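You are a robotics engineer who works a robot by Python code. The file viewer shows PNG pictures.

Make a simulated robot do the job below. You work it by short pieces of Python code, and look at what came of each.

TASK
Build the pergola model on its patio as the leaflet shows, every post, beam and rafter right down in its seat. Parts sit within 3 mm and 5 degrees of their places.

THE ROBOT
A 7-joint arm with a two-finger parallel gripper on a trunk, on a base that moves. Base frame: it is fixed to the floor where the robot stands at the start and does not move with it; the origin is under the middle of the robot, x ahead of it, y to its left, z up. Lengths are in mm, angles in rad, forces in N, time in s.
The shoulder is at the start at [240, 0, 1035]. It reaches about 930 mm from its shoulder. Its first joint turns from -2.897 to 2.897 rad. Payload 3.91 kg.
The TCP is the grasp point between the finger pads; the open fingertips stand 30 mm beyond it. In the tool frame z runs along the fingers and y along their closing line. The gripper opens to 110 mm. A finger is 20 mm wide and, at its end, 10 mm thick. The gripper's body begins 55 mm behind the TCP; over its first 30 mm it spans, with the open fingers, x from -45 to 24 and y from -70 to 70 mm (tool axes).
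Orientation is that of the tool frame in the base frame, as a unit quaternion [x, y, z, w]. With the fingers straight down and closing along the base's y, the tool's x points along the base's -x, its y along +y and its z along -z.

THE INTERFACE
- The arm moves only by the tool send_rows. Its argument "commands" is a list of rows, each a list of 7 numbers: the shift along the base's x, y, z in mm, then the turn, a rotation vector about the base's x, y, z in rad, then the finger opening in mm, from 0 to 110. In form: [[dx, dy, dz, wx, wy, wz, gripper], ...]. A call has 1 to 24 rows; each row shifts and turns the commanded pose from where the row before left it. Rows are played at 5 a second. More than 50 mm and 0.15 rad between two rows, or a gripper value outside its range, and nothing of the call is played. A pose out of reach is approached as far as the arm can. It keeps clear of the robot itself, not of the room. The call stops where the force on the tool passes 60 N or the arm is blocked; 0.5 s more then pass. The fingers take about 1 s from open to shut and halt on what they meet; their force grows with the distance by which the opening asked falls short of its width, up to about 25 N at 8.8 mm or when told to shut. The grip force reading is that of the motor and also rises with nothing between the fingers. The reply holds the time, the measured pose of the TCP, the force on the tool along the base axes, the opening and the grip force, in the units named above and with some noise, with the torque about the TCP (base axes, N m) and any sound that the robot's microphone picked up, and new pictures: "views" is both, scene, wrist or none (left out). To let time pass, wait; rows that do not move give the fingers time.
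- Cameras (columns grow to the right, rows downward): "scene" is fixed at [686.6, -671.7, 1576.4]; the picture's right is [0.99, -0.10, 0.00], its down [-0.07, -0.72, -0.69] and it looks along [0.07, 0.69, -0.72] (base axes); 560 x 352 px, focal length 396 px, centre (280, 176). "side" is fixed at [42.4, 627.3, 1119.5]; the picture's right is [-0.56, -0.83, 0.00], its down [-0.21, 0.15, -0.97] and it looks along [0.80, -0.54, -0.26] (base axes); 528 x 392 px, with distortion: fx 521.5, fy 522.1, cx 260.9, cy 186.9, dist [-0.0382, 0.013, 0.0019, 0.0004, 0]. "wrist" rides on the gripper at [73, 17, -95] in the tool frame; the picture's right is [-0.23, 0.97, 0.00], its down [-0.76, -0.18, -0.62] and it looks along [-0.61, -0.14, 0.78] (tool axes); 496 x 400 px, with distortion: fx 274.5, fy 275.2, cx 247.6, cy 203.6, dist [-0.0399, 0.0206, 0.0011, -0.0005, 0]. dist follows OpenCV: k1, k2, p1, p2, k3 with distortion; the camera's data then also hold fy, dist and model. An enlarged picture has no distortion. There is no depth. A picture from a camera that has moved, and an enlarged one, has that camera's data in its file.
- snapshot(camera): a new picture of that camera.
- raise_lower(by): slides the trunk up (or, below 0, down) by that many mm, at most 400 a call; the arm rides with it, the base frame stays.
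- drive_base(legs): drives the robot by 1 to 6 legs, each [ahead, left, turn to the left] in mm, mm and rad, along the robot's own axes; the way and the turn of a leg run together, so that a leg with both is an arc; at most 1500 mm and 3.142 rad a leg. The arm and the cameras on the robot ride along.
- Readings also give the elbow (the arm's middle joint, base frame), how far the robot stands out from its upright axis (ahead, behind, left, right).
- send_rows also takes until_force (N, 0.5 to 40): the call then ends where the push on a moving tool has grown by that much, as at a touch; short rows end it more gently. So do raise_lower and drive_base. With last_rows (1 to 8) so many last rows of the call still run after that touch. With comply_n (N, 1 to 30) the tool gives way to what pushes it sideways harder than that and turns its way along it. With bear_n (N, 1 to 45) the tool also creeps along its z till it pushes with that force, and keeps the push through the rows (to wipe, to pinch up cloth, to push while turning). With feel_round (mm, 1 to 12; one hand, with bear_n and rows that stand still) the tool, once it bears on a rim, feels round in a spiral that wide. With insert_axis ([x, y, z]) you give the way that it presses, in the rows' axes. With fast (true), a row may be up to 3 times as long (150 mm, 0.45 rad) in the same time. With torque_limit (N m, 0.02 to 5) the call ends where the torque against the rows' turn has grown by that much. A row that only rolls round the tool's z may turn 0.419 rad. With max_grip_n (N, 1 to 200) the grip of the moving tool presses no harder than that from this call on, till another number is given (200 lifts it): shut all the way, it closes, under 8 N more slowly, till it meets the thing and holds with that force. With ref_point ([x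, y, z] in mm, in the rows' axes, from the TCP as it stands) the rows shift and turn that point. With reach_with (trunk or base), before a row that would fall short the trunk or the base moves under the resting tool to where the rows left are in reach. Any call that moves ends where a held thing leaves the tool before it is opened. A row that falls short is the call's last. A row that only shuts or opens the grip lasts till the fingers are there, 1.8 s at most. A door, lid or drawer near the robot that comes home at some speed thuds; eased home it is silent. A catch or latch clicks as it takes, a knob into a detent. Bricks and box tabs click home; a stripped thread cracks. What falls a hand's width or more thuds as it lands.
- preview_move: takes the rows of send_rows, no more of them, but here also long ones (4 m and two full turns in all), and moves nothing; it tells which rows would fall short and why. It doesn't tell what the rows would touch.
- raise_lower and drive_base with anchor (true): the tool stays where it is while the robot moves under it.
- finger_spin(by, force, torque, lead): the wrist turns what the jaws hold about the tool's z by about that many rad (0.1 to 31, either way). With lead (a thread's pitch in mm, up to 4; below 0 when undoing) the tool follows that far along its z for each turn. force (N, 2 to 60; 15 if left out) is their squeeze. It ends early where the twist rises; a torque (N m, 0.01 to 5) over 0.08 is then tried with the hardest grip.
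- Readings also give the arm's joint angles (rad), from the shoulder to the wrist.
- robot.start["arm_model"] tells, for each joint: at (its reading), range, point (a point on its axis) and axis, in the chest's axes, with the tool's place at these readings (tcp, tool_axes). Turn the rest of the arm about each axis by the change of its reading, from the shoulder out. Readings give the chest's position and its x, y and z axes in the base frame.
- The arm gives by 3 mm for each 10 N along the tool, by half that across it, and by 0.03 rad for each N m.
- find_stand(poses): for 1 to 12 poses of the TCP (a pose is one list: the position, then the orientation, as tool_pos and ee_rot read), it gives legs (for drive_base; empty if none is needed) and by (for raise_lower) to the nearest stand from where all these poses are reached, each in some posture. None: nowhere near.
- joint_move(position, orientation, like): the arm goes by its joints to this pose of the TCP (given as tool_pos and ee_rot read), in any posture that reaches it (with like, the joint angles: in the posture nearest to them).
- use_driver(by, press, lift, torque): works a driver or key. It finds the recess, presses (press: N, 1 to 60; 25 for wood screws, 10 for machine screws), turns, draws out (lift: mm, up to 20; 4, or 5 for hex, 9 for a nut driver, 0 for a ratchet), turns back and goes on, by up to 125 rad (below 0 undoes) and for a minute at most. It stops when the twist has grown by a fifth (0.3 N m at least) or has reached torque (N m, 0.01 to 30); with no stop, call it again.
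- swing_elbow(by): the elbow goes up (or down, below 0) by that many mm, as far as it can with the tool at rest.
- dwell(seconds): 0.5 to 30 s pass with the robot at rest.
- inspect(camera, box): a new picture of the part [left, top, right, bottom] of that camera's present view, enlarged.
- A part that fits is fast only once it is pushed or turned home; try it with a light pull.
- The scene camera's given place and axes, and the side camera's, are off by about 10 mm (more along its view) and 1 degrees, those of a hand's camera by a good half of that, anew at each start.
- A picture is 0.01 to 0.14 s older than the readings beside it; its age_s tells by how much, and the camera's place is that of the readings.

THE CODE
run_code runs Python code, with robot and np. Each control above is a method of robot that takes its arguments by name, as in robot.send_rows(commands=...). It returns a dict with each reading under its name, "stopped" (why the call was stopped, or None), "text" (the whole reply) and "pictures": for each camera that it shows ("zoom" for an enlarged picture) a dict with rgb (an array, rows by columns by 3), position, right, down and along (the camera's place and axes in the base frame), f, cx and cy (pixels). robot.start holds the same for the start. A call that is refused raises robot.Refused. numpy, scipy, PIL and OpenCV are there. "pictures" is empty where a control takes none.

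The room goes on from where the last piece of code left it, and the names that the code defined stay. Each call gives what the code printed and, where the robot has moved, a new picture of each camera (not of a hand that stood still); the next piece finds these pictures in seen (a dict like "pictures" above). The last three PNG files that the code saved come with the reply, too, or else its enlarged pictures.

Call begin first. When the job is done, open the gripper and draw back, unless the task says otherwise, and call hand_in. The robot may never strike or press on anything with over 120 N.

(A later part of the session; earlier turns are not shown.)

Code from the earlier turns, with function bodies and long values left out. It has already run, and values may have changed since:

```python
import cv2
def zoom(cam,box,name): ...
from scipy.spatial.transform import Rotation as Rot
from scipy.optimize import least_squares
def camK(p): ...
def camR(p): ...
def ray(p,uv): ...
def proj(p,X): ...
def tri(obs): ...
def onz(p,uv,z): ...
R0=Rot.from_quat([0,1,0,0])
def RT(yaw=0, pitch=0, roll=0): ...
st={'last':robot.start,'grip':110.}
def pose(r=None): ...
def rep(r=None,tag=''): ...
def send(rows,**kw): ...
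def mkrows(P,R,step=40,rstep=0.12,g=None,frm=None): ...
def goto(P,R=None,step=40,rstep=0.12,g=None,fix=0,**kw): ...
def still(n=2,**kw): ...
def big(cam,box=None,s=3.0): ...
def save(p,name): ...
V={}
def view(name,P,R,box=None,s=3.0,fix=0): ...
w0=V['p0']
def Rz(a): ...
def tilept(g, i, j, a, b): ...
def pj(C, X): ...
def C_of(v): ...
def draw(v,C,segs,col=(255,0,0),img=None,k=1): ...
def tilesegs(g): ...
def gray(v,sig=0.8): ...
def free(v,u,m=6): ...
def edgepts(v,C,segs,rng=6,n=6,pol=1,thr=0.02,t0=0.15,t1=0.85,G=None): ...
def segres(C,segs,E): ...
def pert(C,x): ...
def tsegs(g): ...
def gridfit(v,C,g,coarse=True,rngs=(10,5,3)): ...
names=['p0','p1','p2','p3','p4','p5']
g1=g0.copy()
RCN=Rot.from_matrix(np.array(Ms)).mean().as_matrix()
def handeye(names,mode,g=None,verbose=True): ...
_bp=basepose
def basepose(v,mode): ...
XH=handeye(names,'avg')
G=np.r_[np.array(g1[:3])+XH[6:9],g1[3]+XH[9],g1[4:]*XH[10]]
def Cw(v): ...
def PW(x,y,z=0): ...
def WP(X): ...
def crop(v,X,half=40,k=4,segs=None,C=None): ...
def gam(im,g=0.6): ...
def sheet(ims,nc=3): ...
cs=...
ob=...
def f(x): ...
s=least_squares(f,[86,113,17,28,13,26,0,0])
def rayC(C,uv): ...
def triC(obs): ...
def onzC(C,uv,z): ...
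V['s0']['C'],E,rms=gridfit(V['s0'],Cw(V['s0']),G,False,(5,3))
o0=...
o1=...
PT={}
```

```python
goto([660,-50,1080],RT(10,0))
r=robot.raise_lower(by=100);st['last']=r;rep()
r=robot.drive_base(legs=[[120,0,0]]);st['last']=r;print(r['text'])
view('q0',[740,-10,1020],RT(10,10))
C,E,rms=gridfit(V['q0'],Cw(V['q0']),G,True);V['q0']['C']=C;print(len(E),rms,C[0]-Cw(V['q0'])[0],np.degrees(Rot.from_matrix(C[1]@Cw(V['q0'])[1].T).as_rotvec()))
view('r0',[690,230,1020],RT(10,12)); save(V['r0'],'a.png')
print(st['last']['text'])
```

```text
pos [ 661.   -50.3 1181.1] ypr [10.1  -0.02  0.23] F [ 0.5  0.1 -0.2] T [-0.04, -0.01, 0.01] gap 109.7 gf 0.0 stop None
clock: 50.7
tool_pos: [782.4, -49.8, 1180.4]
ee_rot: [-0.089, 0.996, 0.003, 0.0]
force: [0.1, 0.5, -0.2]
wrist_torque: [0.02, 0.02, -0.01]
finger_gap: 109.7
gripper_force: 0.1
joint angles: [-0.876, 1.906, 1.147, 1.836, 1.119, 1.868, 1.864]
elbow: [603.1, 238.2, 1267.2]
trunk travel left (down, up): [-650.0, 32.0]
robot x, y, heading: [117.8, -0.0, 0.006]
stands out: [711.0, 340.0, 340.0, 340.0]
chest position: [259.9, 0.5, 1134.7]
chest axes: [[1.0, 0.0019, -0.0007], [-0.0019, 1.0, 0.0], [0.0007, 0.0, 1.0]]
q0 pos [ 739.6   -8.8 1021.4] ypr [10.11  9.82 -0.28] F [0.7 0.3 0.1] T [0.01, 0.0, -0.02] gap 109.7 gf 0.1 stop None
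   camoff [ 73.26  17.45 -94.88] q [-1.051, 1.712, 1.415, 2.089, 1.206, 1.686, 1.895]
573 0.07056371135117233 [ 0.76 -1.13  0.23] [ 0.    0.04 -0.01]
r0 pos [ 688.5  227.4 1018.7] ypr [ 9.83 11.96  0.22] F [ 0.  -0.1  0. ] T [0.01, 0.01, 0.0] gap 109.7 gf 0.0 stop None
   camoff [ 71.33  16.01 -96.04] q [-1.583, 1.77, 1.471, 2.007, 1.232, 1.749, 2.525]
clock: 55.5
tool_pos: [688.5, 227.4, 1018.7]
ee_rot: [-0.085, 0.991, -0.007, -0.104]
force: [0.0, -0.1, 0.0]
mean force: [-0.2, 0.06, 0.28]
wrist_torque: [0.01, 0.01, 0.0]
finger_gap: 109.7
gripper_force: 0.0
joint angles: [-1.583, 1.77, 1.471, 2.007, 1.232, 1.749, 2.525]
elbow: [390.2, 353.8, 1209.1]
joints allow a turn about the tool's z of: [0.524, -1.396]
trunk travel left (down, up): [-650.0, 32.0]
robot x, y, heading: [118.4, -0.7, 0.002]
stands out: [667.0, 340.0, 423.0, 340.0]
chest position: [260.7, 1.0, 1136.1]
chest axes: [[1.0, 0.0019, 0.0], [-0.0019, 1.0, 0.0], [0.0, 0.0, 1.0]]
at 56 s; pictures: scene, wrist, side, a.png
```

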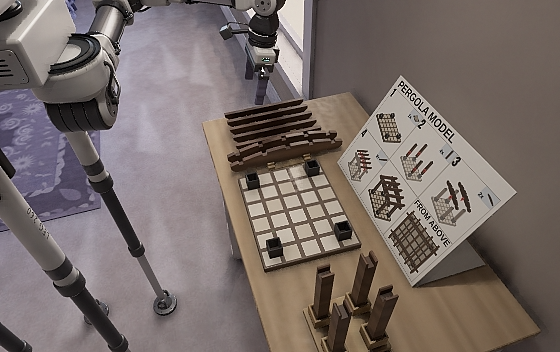

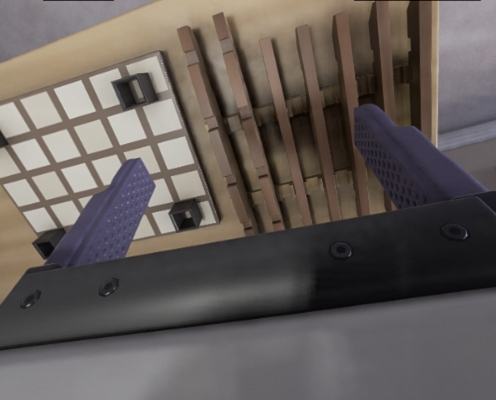

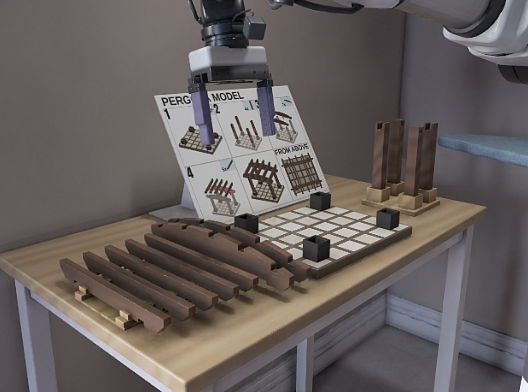

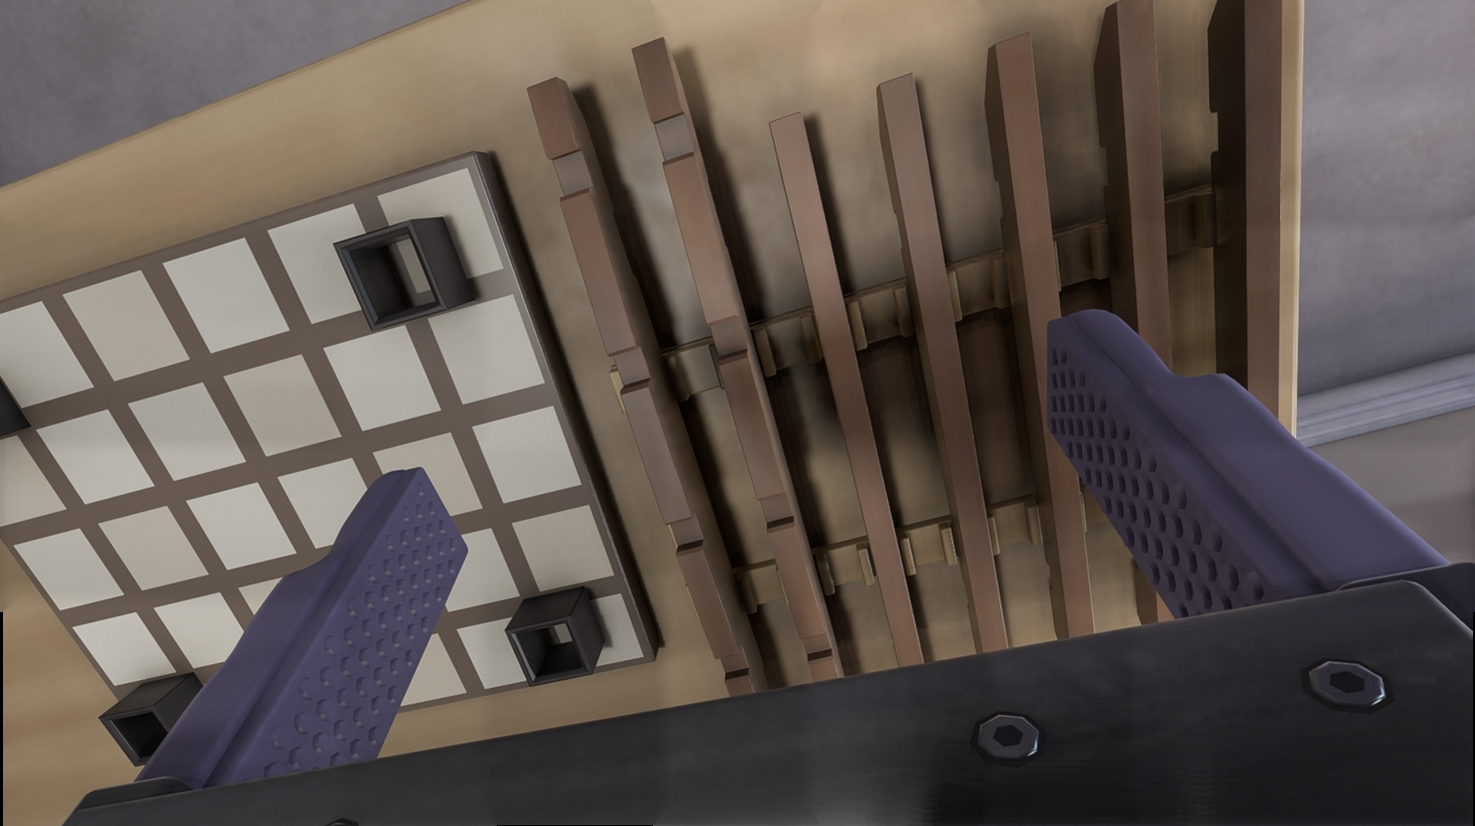

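```python
view('r1',[735,280,1060],RT(10,14)); save(V['r1'],'a.png')
goto([760,100,1040],RT(10,0))
print(robot.preview_move(commands=mkrows(PW(0,60,170),RT(100,0)))['text'])
view('r2',PW(0,110,200),RT(100,0)); save(V['r2'],'b.png')
print(robot.preview_move(commands=mkrows(PW(0,250,270),RT(100,12)))['text'])
view('r3',PW(0,250,270),RT(100,12)); save(V['r3'],'c.png')
print(st['last']['text'])
```

```text
r1 pos [ 737.   280.7 1059.6] ypr [ 9.69 14.19 -0.18] F [-0.1 -0.6 -0.9] T [-0.01, 0.03, 0.03] gap 109.7 gf 0.1 stop None
   camoff [ 71.46  17.45 -95.96] q [-1.464, 1.808, 1.468, 1.689, 1.216, 1.866, 2.705]
every row is in reach
r2 pos [743.4 100.4 984.3] ypr [99.82  0.19 -0.31] F [ 0.3  0.2 -0.1] T [0.02, 0.02, -0.02] gap 109.7 gf 0.0 stop None
   camoff [ 72.28  15.8  -93.95] q [-1.358, 1.887, 1.583, 2.169, 1.316, 1.381, 0.616]
every row is in reach
r3 pos [ 719.2  240.2 1048.3] ypr [99.81 11.79  0.28] F [-0.6  0.3  0.2] T [0.02, -0.01, -0.02] gap 109.7 gf 0.1 stop None
   camoff [ 72.05  17.07 -96.44] q [-1.672, 1.801, 1.424, 1.937, 1.117, 1.536, 1.11]
clock: 65.1
tool_pos: [719.2, 240.2, 1048.3]
ee_rot: [0.761, -0.641, 0.077, 0.068]
force: [-0.6, 0.3, 0.2]
mean force: [-0.35, 0.24, 0.1]
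wrist_torque: [0.02, -0.01, -0.02]
finger_gap: 109.7
gripper_force: 0.1
joint angles: [-1.672, 1.801, 1.424, 1.937, 1.117, 1.536, 1.11]
elbow: [360.1, 351.9, 1222.6]
joints allow a turn about the tool's z of: [1.92, -1.047]
trunk travel left (down, up): [-650.0, 32.0]
robot x, y, heading: [118.4, -0.7, 0.002]
stands out: [670.0, 340.0, 419.0, 340.0]
chest position: [261.1, -0.2, 1135.5]
chest axes: [[1.0, 0.0019, 0.0], [-0.0019, 1.0, 0.0], [0.0, 0.0, 1.0]]
at 65 s; pictures: scene, wrist, side, a.png, b.png, c.png
```

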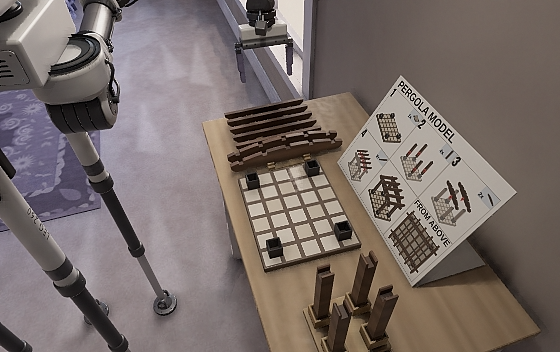

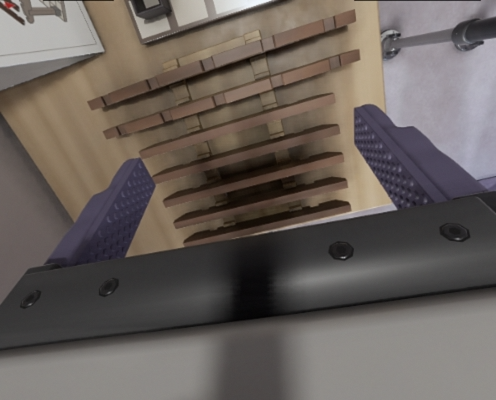

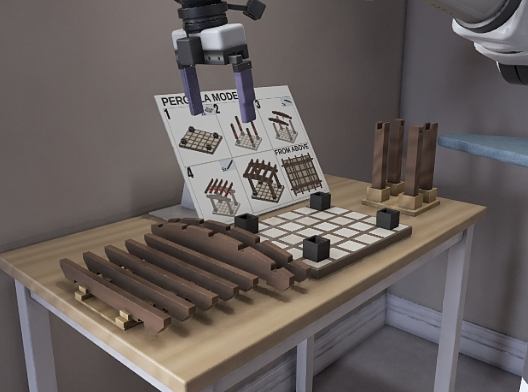

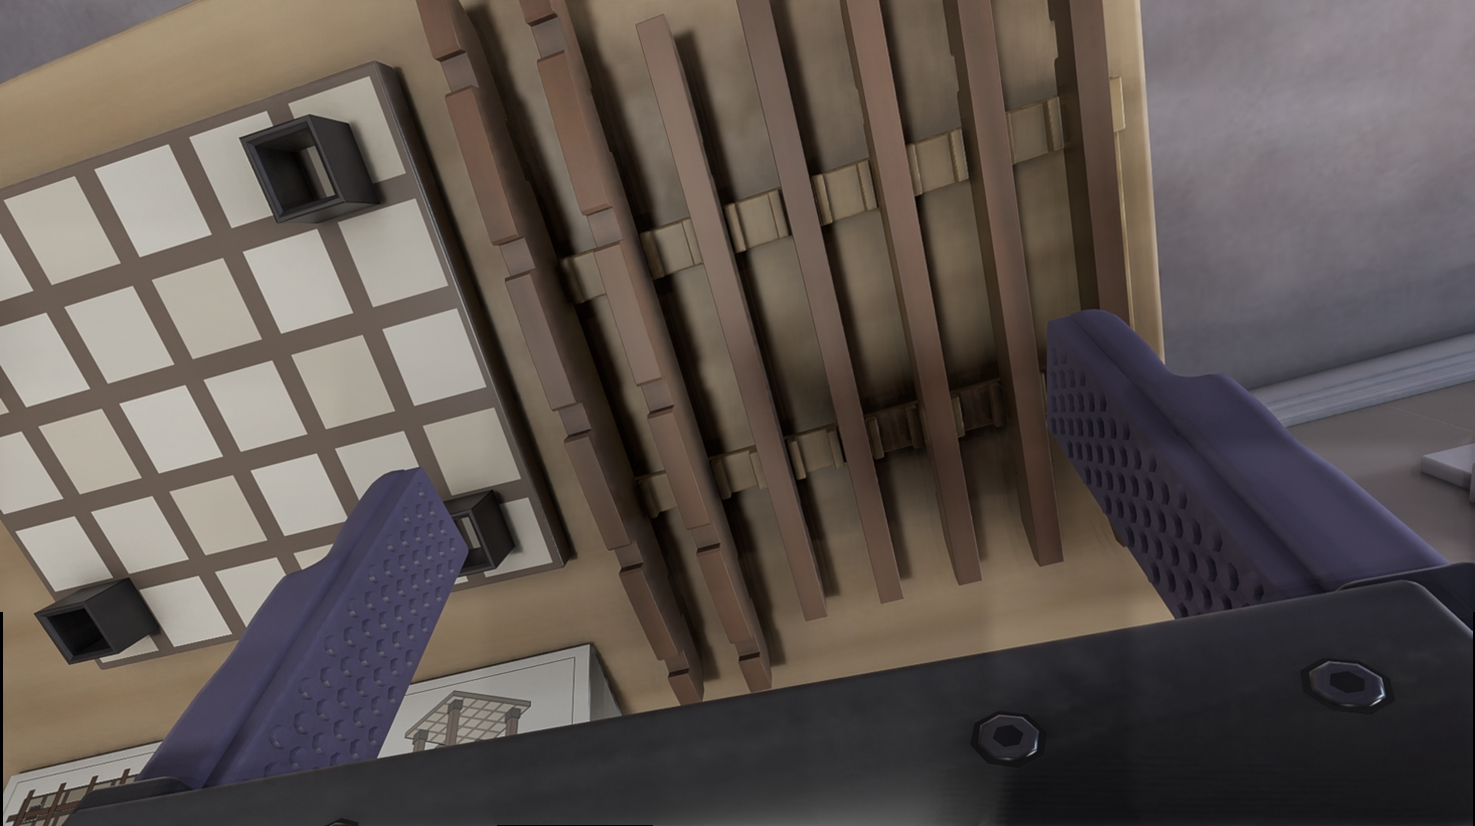

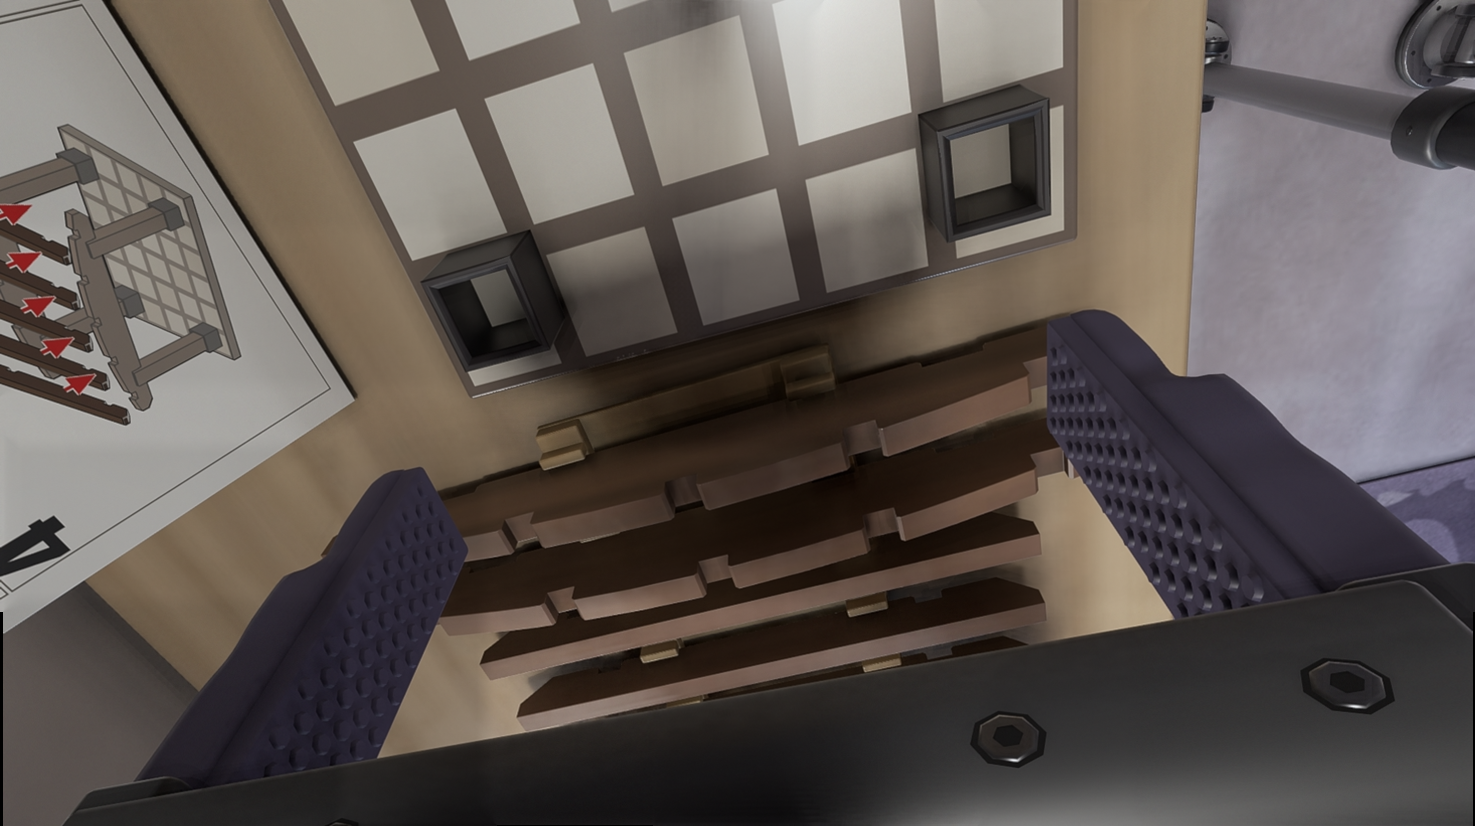

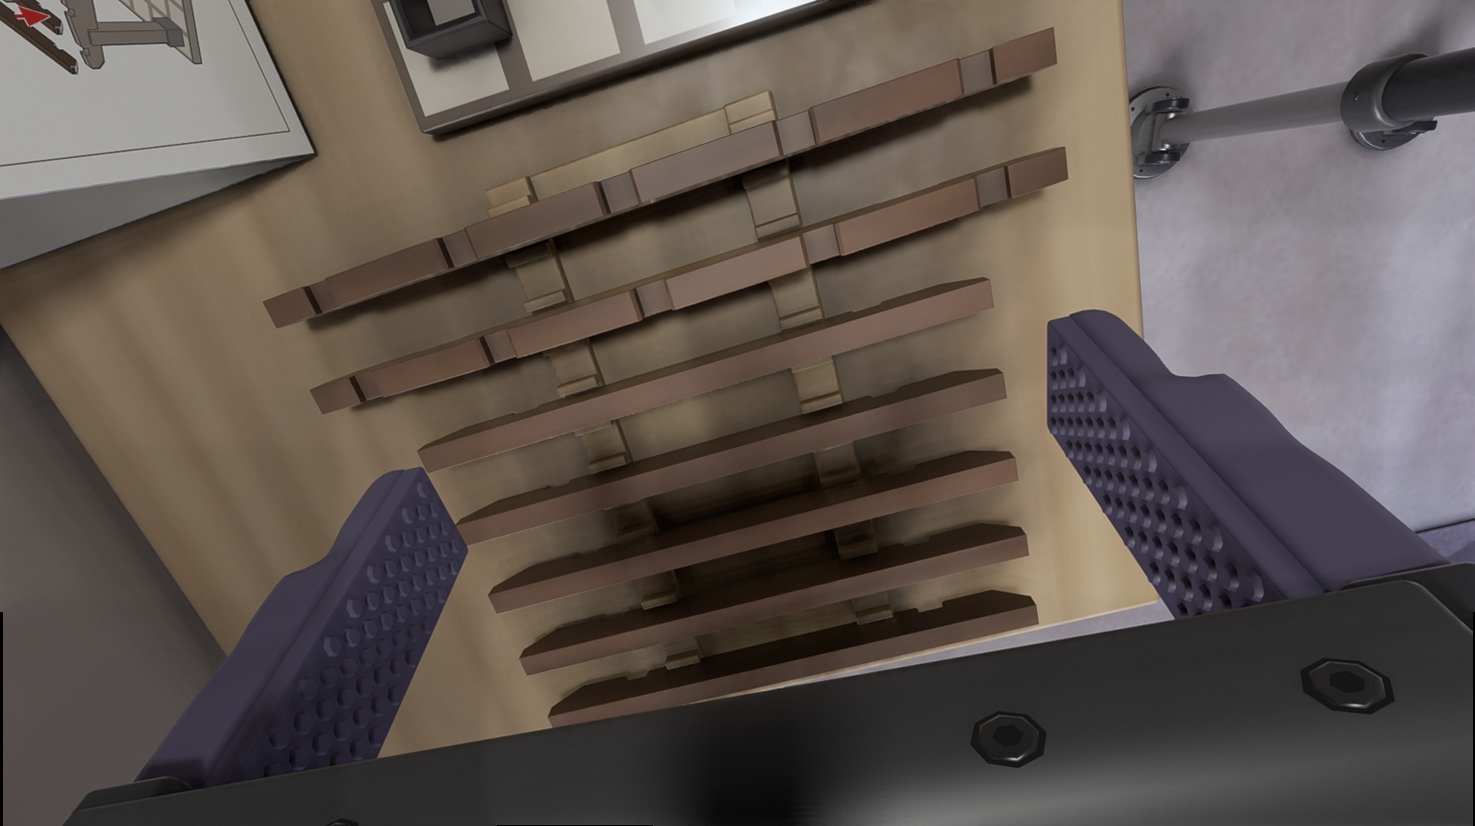

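```python
for n in('r0','r1','r2'):
    V[n]['C'],E,rms=gridfit(V[n],Cw(V[n]),G,False,(6,3));print(n,len(E),rms,V[n]['C'][0]-Cw(V[n])[0],np.degrees(Rot.from_matrix(V[n]['C'][1]@Cw(V[n])[1].T).as_rotvec()))
V['r3']['C']=Cw(V['r3'])
c0,c1,c3=V['r0']['C'],V['r1']['C'],V['r3']['C']
L=[('B1',(527,88),(1052,28)),('B1',(558,77),(1056,63)),('B2',(632,48),(1064,147)),('B2',(664,38),(1068,179)),('R1',(769,122),(990,280)),('R1',(801,112),(993,307)),('R2',(880,82),(1003,373)),('R2',(913,73),(1006,398)),('R3',(996,42),(1015,457)),('R3',(1030,32),(1018,480))]
for k,a,b in L:
    X,e=triC([(c0,a),(c3,b)]);print(k,'x-',WP(X),e)
L=[('R1',(806,621),(418,452)),('R1',(827,617),(428,473)),('R2',(881,604),(457,524)),('R2',(902,599),(465,545)),('R3',(959,585),(489,594)),('R3',(981,581),(497,613)),('R4',(1039,566),(520,657)),('R4',(1063,562),(527,675))]
for k,a,b in L:
    X,e=triC([(c1,a),(c3,b)]);print(k,'x+',WP(X),e)
V['side']=big('side',[40,100,460,350],4.0);V['scene']=big('scene',[200,80,420,352],4.0)
save(V['side'],'a.png');save(V['scene'],'b.png')
```

```text
r0 444 0.09841319770134647 [ 0.91 -1.01  0.15] [-0.02 -0.01  0.02]
r1 483 0.10372683455670043 [ 1.3  -0.84 -0.51] [-0.03 -0.02  0.08]
r2 194 0.07868371884371066 [ 0.23 -0.43  0.24] [ 0.05  0.02 -0.  ]
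B1 x- [-129.69  181.85   21.67] 0.18
B1 x- [-130.36  193.18   20.61] 0.5
B2 x- [-131.42  221.21   20.92] 0.21
B2 x- [-131.09  232.7    23.52] 0.52
R1 x- [-97.98 261.65  24.45] 0.2
R1 x- [-98.34 273.05  22.3 ] 0.42
R2 x- [-100.01  301.54   20.94] 0.18
R2 x- [-99.73 312.52  22.29] 0.37
R3 x- [-101.45  341.19   20.18] 0.33
R3 x- [-101.21  351.77   22.33] 0.36
R1 x+ [169.09 271.8   19.06] 0.77
R1 x+ [169.74 282.81  17.67] 0.91
R2 x+ [168.75 311.32  15.51] 1.63
R2 x+ [167.78 322.13  17.7 ] 1.14
R3 x+ [167.29 351.35  16.23] 0.94
R3 x+ [166.61 362.02  18.1 ] 0.95
R4 x+ [165.66 390.98  16.43] 0.9
R4 x+ [165.89 402.39  16.98] 0.85
at 65 s; pictures: a.png, b.png
```

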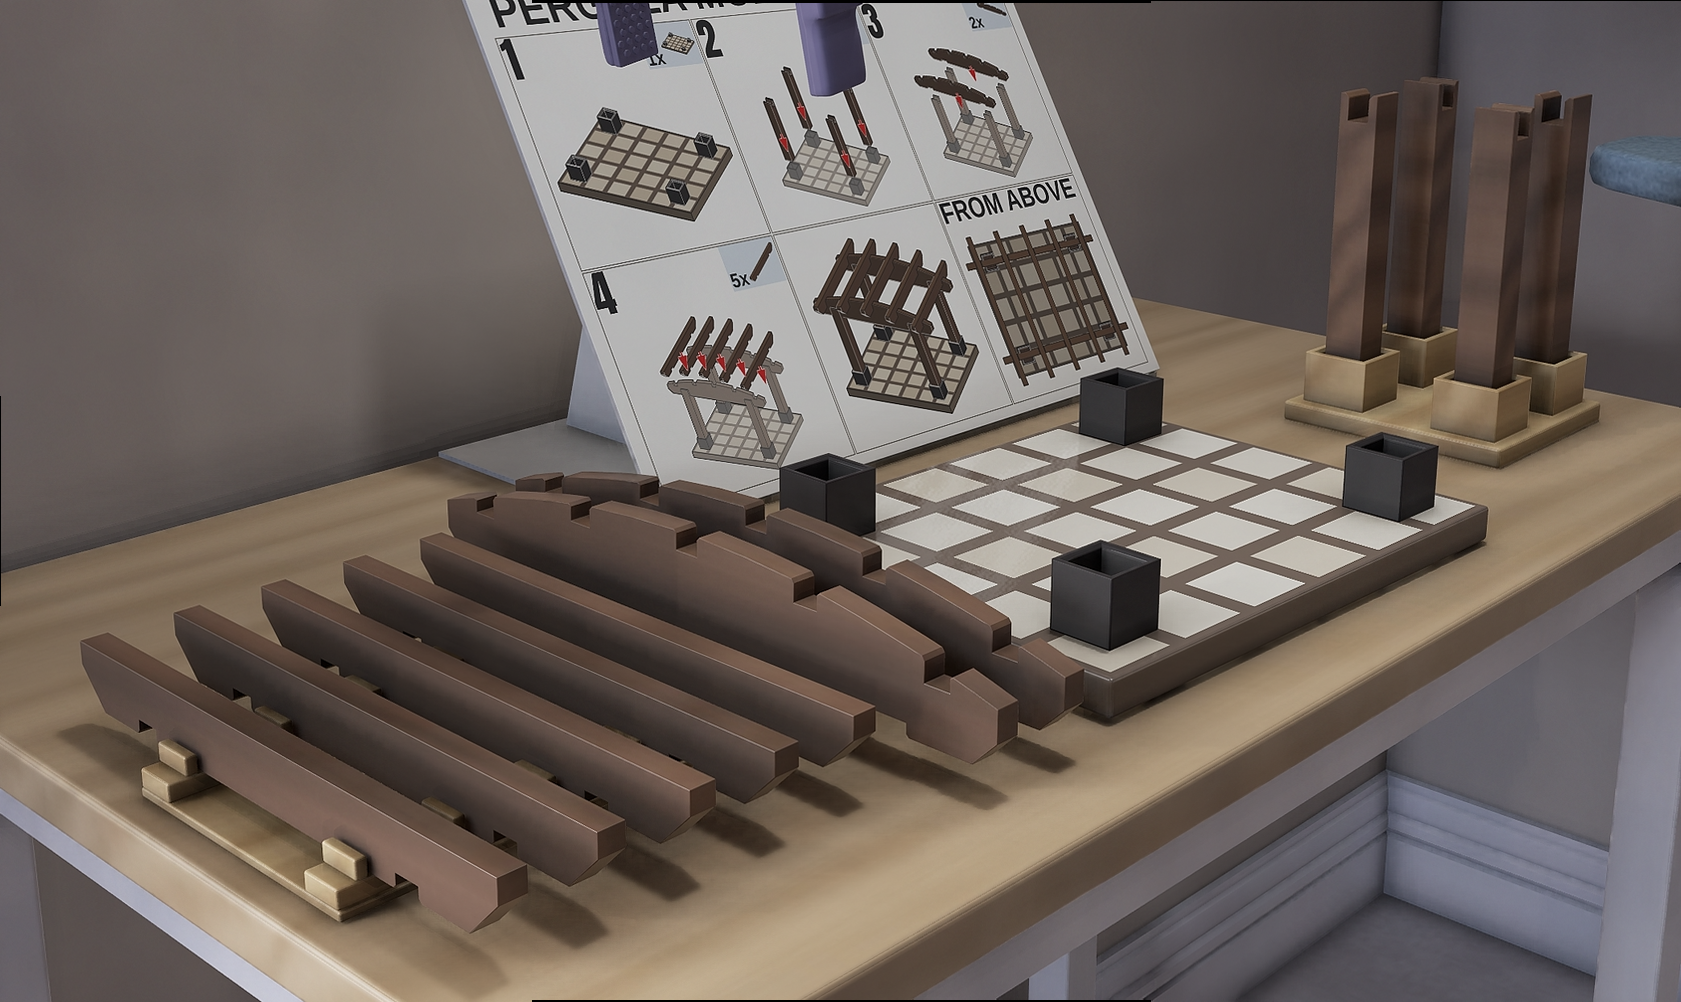

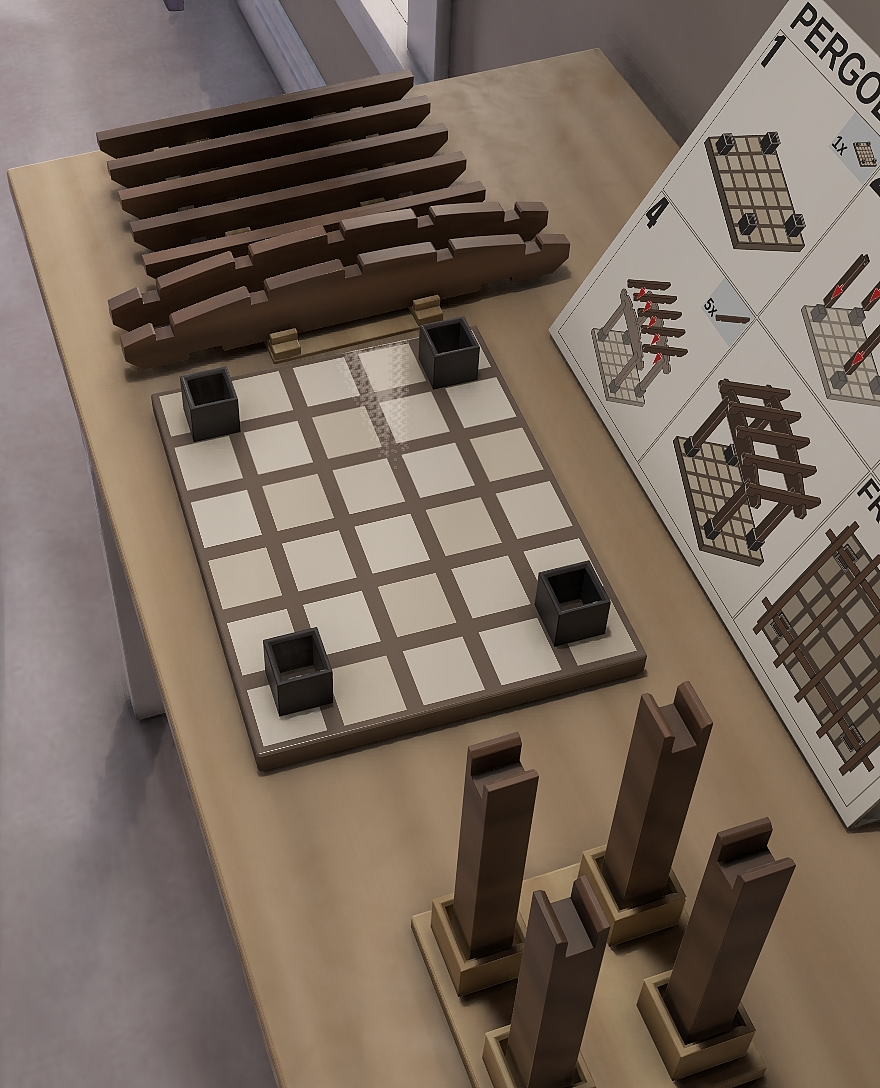

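```python
DO=np.array([0.8,-0.85,0.0])   # patio-fit frame = robot reading + DO
_Cw=Cw
def Cw(v):
    C=_Cw(v);return (C[0]+v.get('DO',DO),)+C[1:]
for n in names+['s0','s1']: V[n]['DO']=np.zeros(3)
V['r3']['C']=Cw(V['r3']);V['s1']['C']=Cw(V['s1'])
SA,SB,SW,SH=85.,112.,16.,31.55
so={'side':{(-1,1):[(1050,556),(1100,539),(1161,553),(1111,571)],(-1,-1):[(1343,443),(1382,432),(1439,441),(1401,452)],(1,-1):[(1080,376),(1118,368),(1164,375),(1125,384)],(1,1):[(779,465),(829,453),(876,463),(827,475)]},
'scene':{(-1,1):[(180,375),(227,367),(238,398),(189,406)],(1,1):[(418,325),(462,317),(481,347),(436,355)],(-1,-1):[(264,638),(316,626),(333,670),(278,683)],(1,-1):[(537,572),(587,560),(611,602),(560,614)]}}
order={'side':[(1,1),(1,-1),(-1,-1),(-1,1)],'scene':[(-1,1),(1,1),(1,-1),(-1,-1)]}
FC={}
for cam in so:
    X=np.array([PW(k[0]*SA+o[0]*SW,k[1]*SB+o[1]*SW,SH) for k in so[cam] for o in order[cam]]);U=np.array([u for k in so[cam] for u in so[cam][k]])
    C=C_of(V[cam])
    s=least_squares(lambda x:np.r_[(pj(pert(C,x),X)-U).ravel(),x[:3]/10],np.zeros(6),x_scale='jac');C=pert(C,s.x);print(cam,s.x[:3],np.degrees(s.x[3:]),np.std(s.fun))
    C,E,rms=gridfit(V[cam],C,G,False,(4,3,2));V[cam]['C']=C;FC[cam]=C[:2];print(len(E),rms,C[0]-V[cam]['position'],np.abs(pj(C,X)-U).max())
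def rect(v,O,ex,ey,xr,yr,res=4,C=None):
    C=C or v['C'];xs=np.arange(xr[0],xr[1],1/res);ys=np.arange(yr[1],yr[0],-1/res)
    X=O+xs[None,:,None]*np.array(ex)+ys[:,None,None]*np.array(ey)
    u=pj(C,X.reshape(-1,3)).reshape(len(ys),len(xs),2).astype(np.float32)
    return cv2.remap(v['rgb'],u[...,0],u[...,1],cv2.INTER_CUBIC)
def ticks(im,xr,yr,res=4,d=20):
    im=im.copy()
    for x in np.arange(np.ceil(xr[0]/d)*d,xr[1],d):
        u=int(round((x-xr[0])*res));cv2.line(im,(u,0),(u,8),(255,255,0),1);cv2.putText(im,'%d'%x,(u+2,18),0,.35,(255,255,0),1,cv2.LINE_AA)
    for y in np.arange(np.ceil(yr[0]/d)*d,yr[1],d):
        u=int(round((yr[1]-y)*res));cv2.line(im,(0,u),(8,u),(255,255,0),1);cv2.putText(im,'%d'%y,(10,u+4),0,.35,(255,255,0),1,cv2.LINE_AA)
    return im
c3=V['r3']['C'];cS=V['side']['C'];cC=V['scene']['C']
L=[('B1',(527,88),(1052,28)),('B1',(558,77),(1056,63)),('B2',(632,48),(1064,147)),('B2',(664,38),(1068,179)),('R1',(769,122),(990,280)),('R1',(801,112),(993,307)),('R2',(880,82),(1003,373)),('R2',(913,73),(1006,398)),('R3',(996,42),(1015,457)),('R3',(1030,32),(1018,480))]
sd=[(1084,669),(1064,677),(1018,700),(997,708),(876,706),(854,714),(799,741),(775,749),(716,780),(690,789)]
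for (k,a,b),c in zip(L,sd):
    X,e=triC([(c0,a),(c3,b),(cS,c)]);print(k,'x-',WP(X),e)
L=[('B2',None,(310,390),(466,494)),('B2',None,(322,414),(447,499)),('R1',(806,621),(418,452),(441,533)),('R1',(827,617),(428,473),(419,538)),('R2',(881,604),(457,524),(366,555)),('R2',(902,599),(465,545),(343,561)),('R3',(959,585),(489,594),(285,579)),('R3',(981,581),(497,613),(261,585)),('R4',(1039,566),(520,657),(199,605)),('R4',(1063,562),(527,675),(174,611)),('R5',None,(549,716),(106,632))]
for k,a,b,c in L:
    X,e=triC(([(c1,a)] if a else [])+[(c3,b),(cS,c)]);print(k,'x+',WP(X),e)
for a,b in[((1026,534),(625,821)),((1028,555),(597,831)),((1035,604),(528,867)),((1037,624),(498,877))]:
    X,e=triC([(c3,a),(cS,b)]);print('x-',WP(X),e)
X,e=triC([(c3,(263,302)),(cC,(569,237))]);print('B1 x+',WP(X),e)
```

```text
side [-4.77  3.66  0.33] [-0.22 -0.   -0.24] 1.9809834965653033
524 0.17908375171332594 [0.56 1.46 3.42] 8.348047397785308
scene [-9.64 15.92 -8.36] [1.01 0.49 0.6 ] 1.0178160525358424
606 0.16365942632438277 [-3.52 19.46 -9.58] 3.039488239323532
B1 x- [-130.39  180.7    17.42] 0.3
B1 x- [-130.6   192.44   17.87] 0.77
B2 x- [-131.84  220.61   17.83] 0.4
B2 x- [-131.94  232.24   18.5 ] 0.69
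R1 x- [-98.61 261.71  17.88] 0.38
R1 x- [-98.6  273.02  18.33] 0.6
R2 x- [-100.15  301.67   17.84] 0.42
R2 x- [-99.96 312.91  18.55] 0.58
R3 x- [-101.58  341.56   17.39] 0.59
R3 x- [-101.52  352.79   18.05] 0.6
B2 x+ [206.92 232.43  17.12] 0.77
B2 x+ [206.42 243.68  17.56] 0.53
R1 x+ [170.4  271.39  17.17] 0.53
R1 x+ [170.4  282.49  17.42] 0.98
R2 x+ [168.5  310.75  17.18] 1.78
R2 x+ [168.56 321.95  17.37] 1.27
R3 x+ [167.35 350.78  17.26] 1.14
R3 x+ [167.4  361.88  17.63] 1.02
R4 x+ [165.99 390.56  17.04] 1.16
R4 x+ [166.02 401.76  17.74] 0.98
R5 x+ [164.32 430.71  17.24] 1.12
x- [-102.86  381.21   17.23] 0.31
x- [-102.65  392.41   17.74] 0.35
x- [-104.06  420.91   16.6 ] 0.03
x- [-103.89  432.14   17.53] 0.09
B1 x+ [205.41 192.36  23.63] 1.55
at 65 s; pictures: none, as the robot has not moved
```

```python
RY=G[3]+2.0; RO=PW(35.9,272.15,0)
def RW(x,y,z=0): return RO+Rz(RY)@np.array([x,y,z],float)
ex=Rz(RY)@[1,0,0];ey=Rz(RY)@[0,1,0];ez=np.array([0,0,1.])
xr=(-180,180);yr=(-20,55)
ims=[ticks(gam(rect(V['side'],RW(0,160+5.7),ex,ez,xr,yr)),xr,yr),
ticks(gam(rect(V['side'],RW(0,-40+5.7),ex,ez,xr,yr)),xr,yr),
ticks(gam(rect(V['scene'],RW(0,-80-5.7),ex,ez,xr,yr)),xr,yr),
ticks(gam(rect(V['p5'],RW(0,-80-5.7),ex,ez,xr,yr)),xr,yr)]
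save(np.vstack(ims),'a.png')
yr=(-100,180)
save(ticks(gam(rect(V['r3'],RW(0,0,17.6),ex,ey,xr,yr)),xr,yr),'b.png')
```

```text
at 65 s; pictures: a.png, b.png
```

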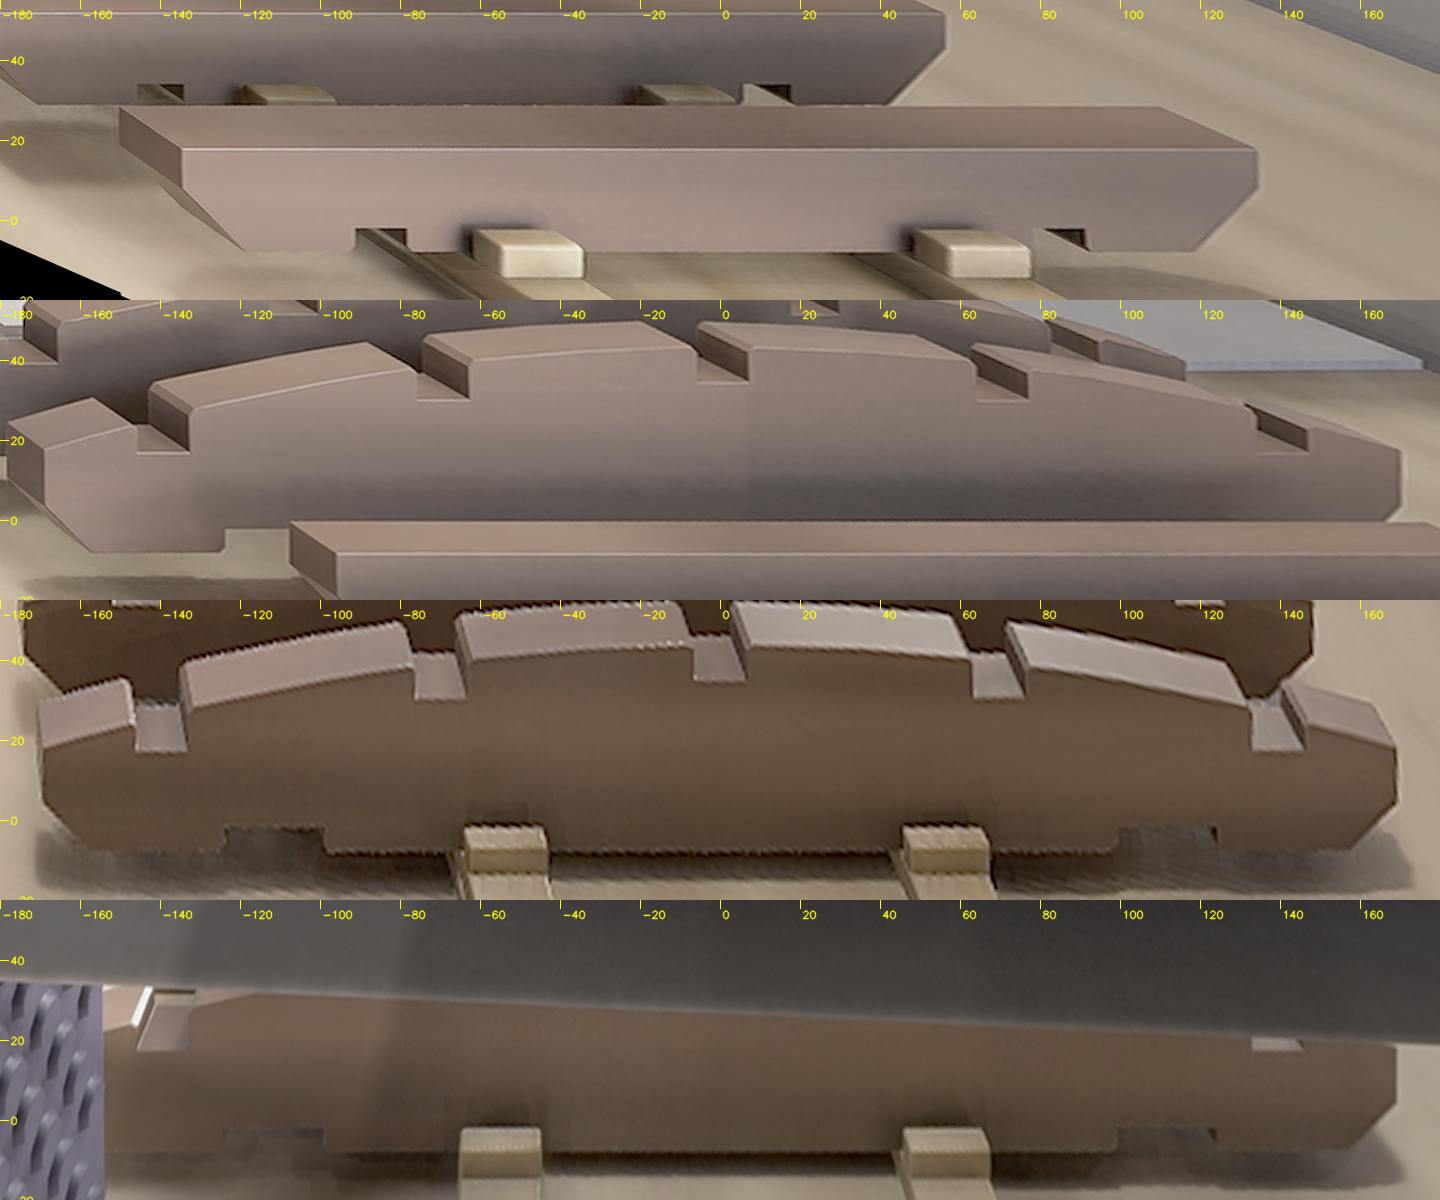

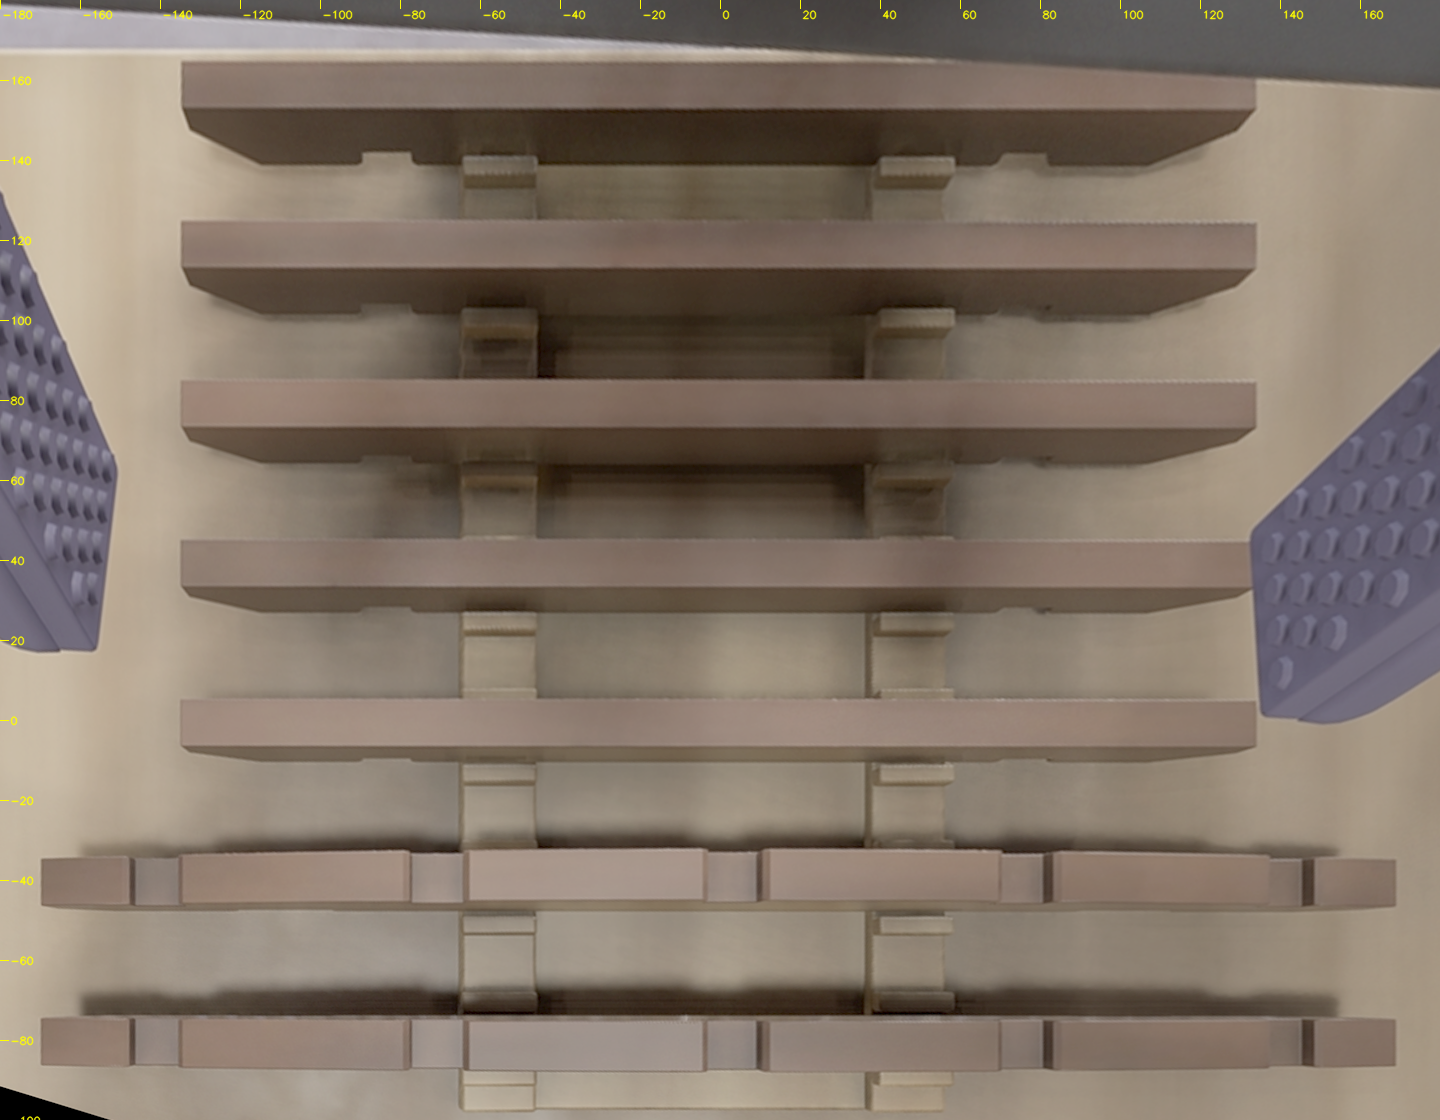

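```python
TC=np.array([73,17,-95])+RCN@XH[:3];RC=RCN@Rot.from_rotvec(XH[3:6]).as_matrix();print(TC)
def Ctool(v): return (TC,RC,v['f'],v['cx'],v['cy'])
def toolpose(C):
    R=C[1]@RC.T;return C[0]-R@TC,Rot.from_matrix(R)
def ypr(R): return (R*R0.inv()).as_euler('ZYX',degrees=True)
Ct=Ctool(w0)
for uv,y in[((1048,323),54.85),((1048,428),54.85),((422,468),-54.85),((468,549),-54.85)]:
    o,v=rayC(Ct,uv);print(o+v*(y-o[1])/v[1],o+v*(30-o[2])/v[2])
PY=G[3]+2.0;PC=PW(7.39,-322.75,176.4)
POST={k:PC+Rz(PY)@np.array([a*42.05,b*35.87,0]) for k,(a,b) in dict(A=(-1,1),B=(-1,-1),C=(1,1),D=(1,-1)).items()}
print(POST)
def est(n=2):
    r=still(n,views='wrist');v=dict(r['pictures']['wrist']);v['tool']=pose();return toolpose(Cw(v))
def nudge(dp,dR=None,ref=None,n=1,**kw):
    w=np.zeros(3) if dR is None else dR.as_rotvec()
    if ref is not None: kw['ref_point']=[float(t) for t in ref]
    return send([list(np.array(dp)/n)+list(w/n)+[st['grip']]]*n,**kw)
def gow(P,R,fix=2,tol=.4,rtol=.15,**kw):
    r=goto(np.array(P)-DO,R,**kw)
    if r['stopped']: raise RuntimeError(r['text'])
    for i in range(fix+1):
        p,Rr=est();d=P-p;w=R*Rr.inv()
        if fix: print('  err',d,np.degrees(w.as_rotvec()))
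        if i==fix or(np.linalg.norm(d)<tol and np.degrees(w.magnitude())<rtol):break
        nudge(d,w)
    return p,Rr
goto([740,50,1080],RT(13,0))
gow(POST['C']+[0,0,70],RT(PY),g=52)
V['h']=big('wrist');V['h']['C']=Cw(V['h'])
def boxsegs(c,Rm,hx,hy,z0,z1):
    P=lambda a,b,z:c+Rm@np.array([a*hx,b*hy,z]);q=[(-1,-1),(1,-1),(1,1),(-1,1)]
    return [(P(*q[i],z),P(*q[(i+1)%4],z)) for z in(z0,z1) for i in range(4)]+[(P(*k,z0),P(*k,z1)) for k in q]
save(gam(draw(V['h'],V['h']['C'],sum([boxsegs(POST[k],Rz(PY),12,12,-150,0) for k in POST],[]))),'a.png');print(st['last']['text'])
```

```text
[ 66.74  17.21 -99.74]
[10.88 54.85 25.78] [ 9.   56.11 30.  ]
[-7.85 54.85 25.76] [-10.38  56.12  30.  ]
[ 10.17 -54.85  27.89] [  9.24 -56.04  30.  ]
[ -8.46 -54.85  28.06] [ -9.6  -55.94  30.  ]
{'A': array([ 785.87, -294.64,  957.22]), 'B': array([ 801.68, -364.61,  957.22]), 'C': array([ 867.9 , -276.1 ,  957.22]), 'D': array([ 883.71, -346.07,  957.22])}
  err [2.99 1.63 3.21] [-0.23 -0.2  -0.12]
  err [-0.75 -0.52 -0.68] [ 0.35 -0.16 -0.01]
  err [-1.33 -1.07 -0.96] [-0.19  0.36 -0.1 ]
clock: 73.1
tool_pos: [867.2, -274.5, 1028.8]
ee_rot: [-0.111, 0.994, 0.001, 0.003]
force: [0.2, 0.0, -0.6]
mean force: [-0.15, 0.16, 0.06]
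wrist_torque: [0.0, 0.02, 0.02]
finger_gap: 52.1
gripper_force: 0.0
joint angles: [-0.241, 1.813, 1.588, 1.456, 1.335, 1.583, 1.707]
elbow: [706.6, 51.3, 1224.9]
joints allow a turn about the tool's z of: [1.222, -4.887]
trunk travel left (down, up): [-650.0, 32.0]
robot x, y, heading: [118.4, -0.7, 0.002]
stands out: [794.0, 340.0, 340.0, 340.0]
chest position: [261.0, -0.2, 1135.6]
chest axes: [[1.0, 0.0019, 0.0], [-0.0019, 1.0, 0.0], [0.0, 0.0, 1.0]]
at 73 s; pictures: scene, wrist, side, a.png
```

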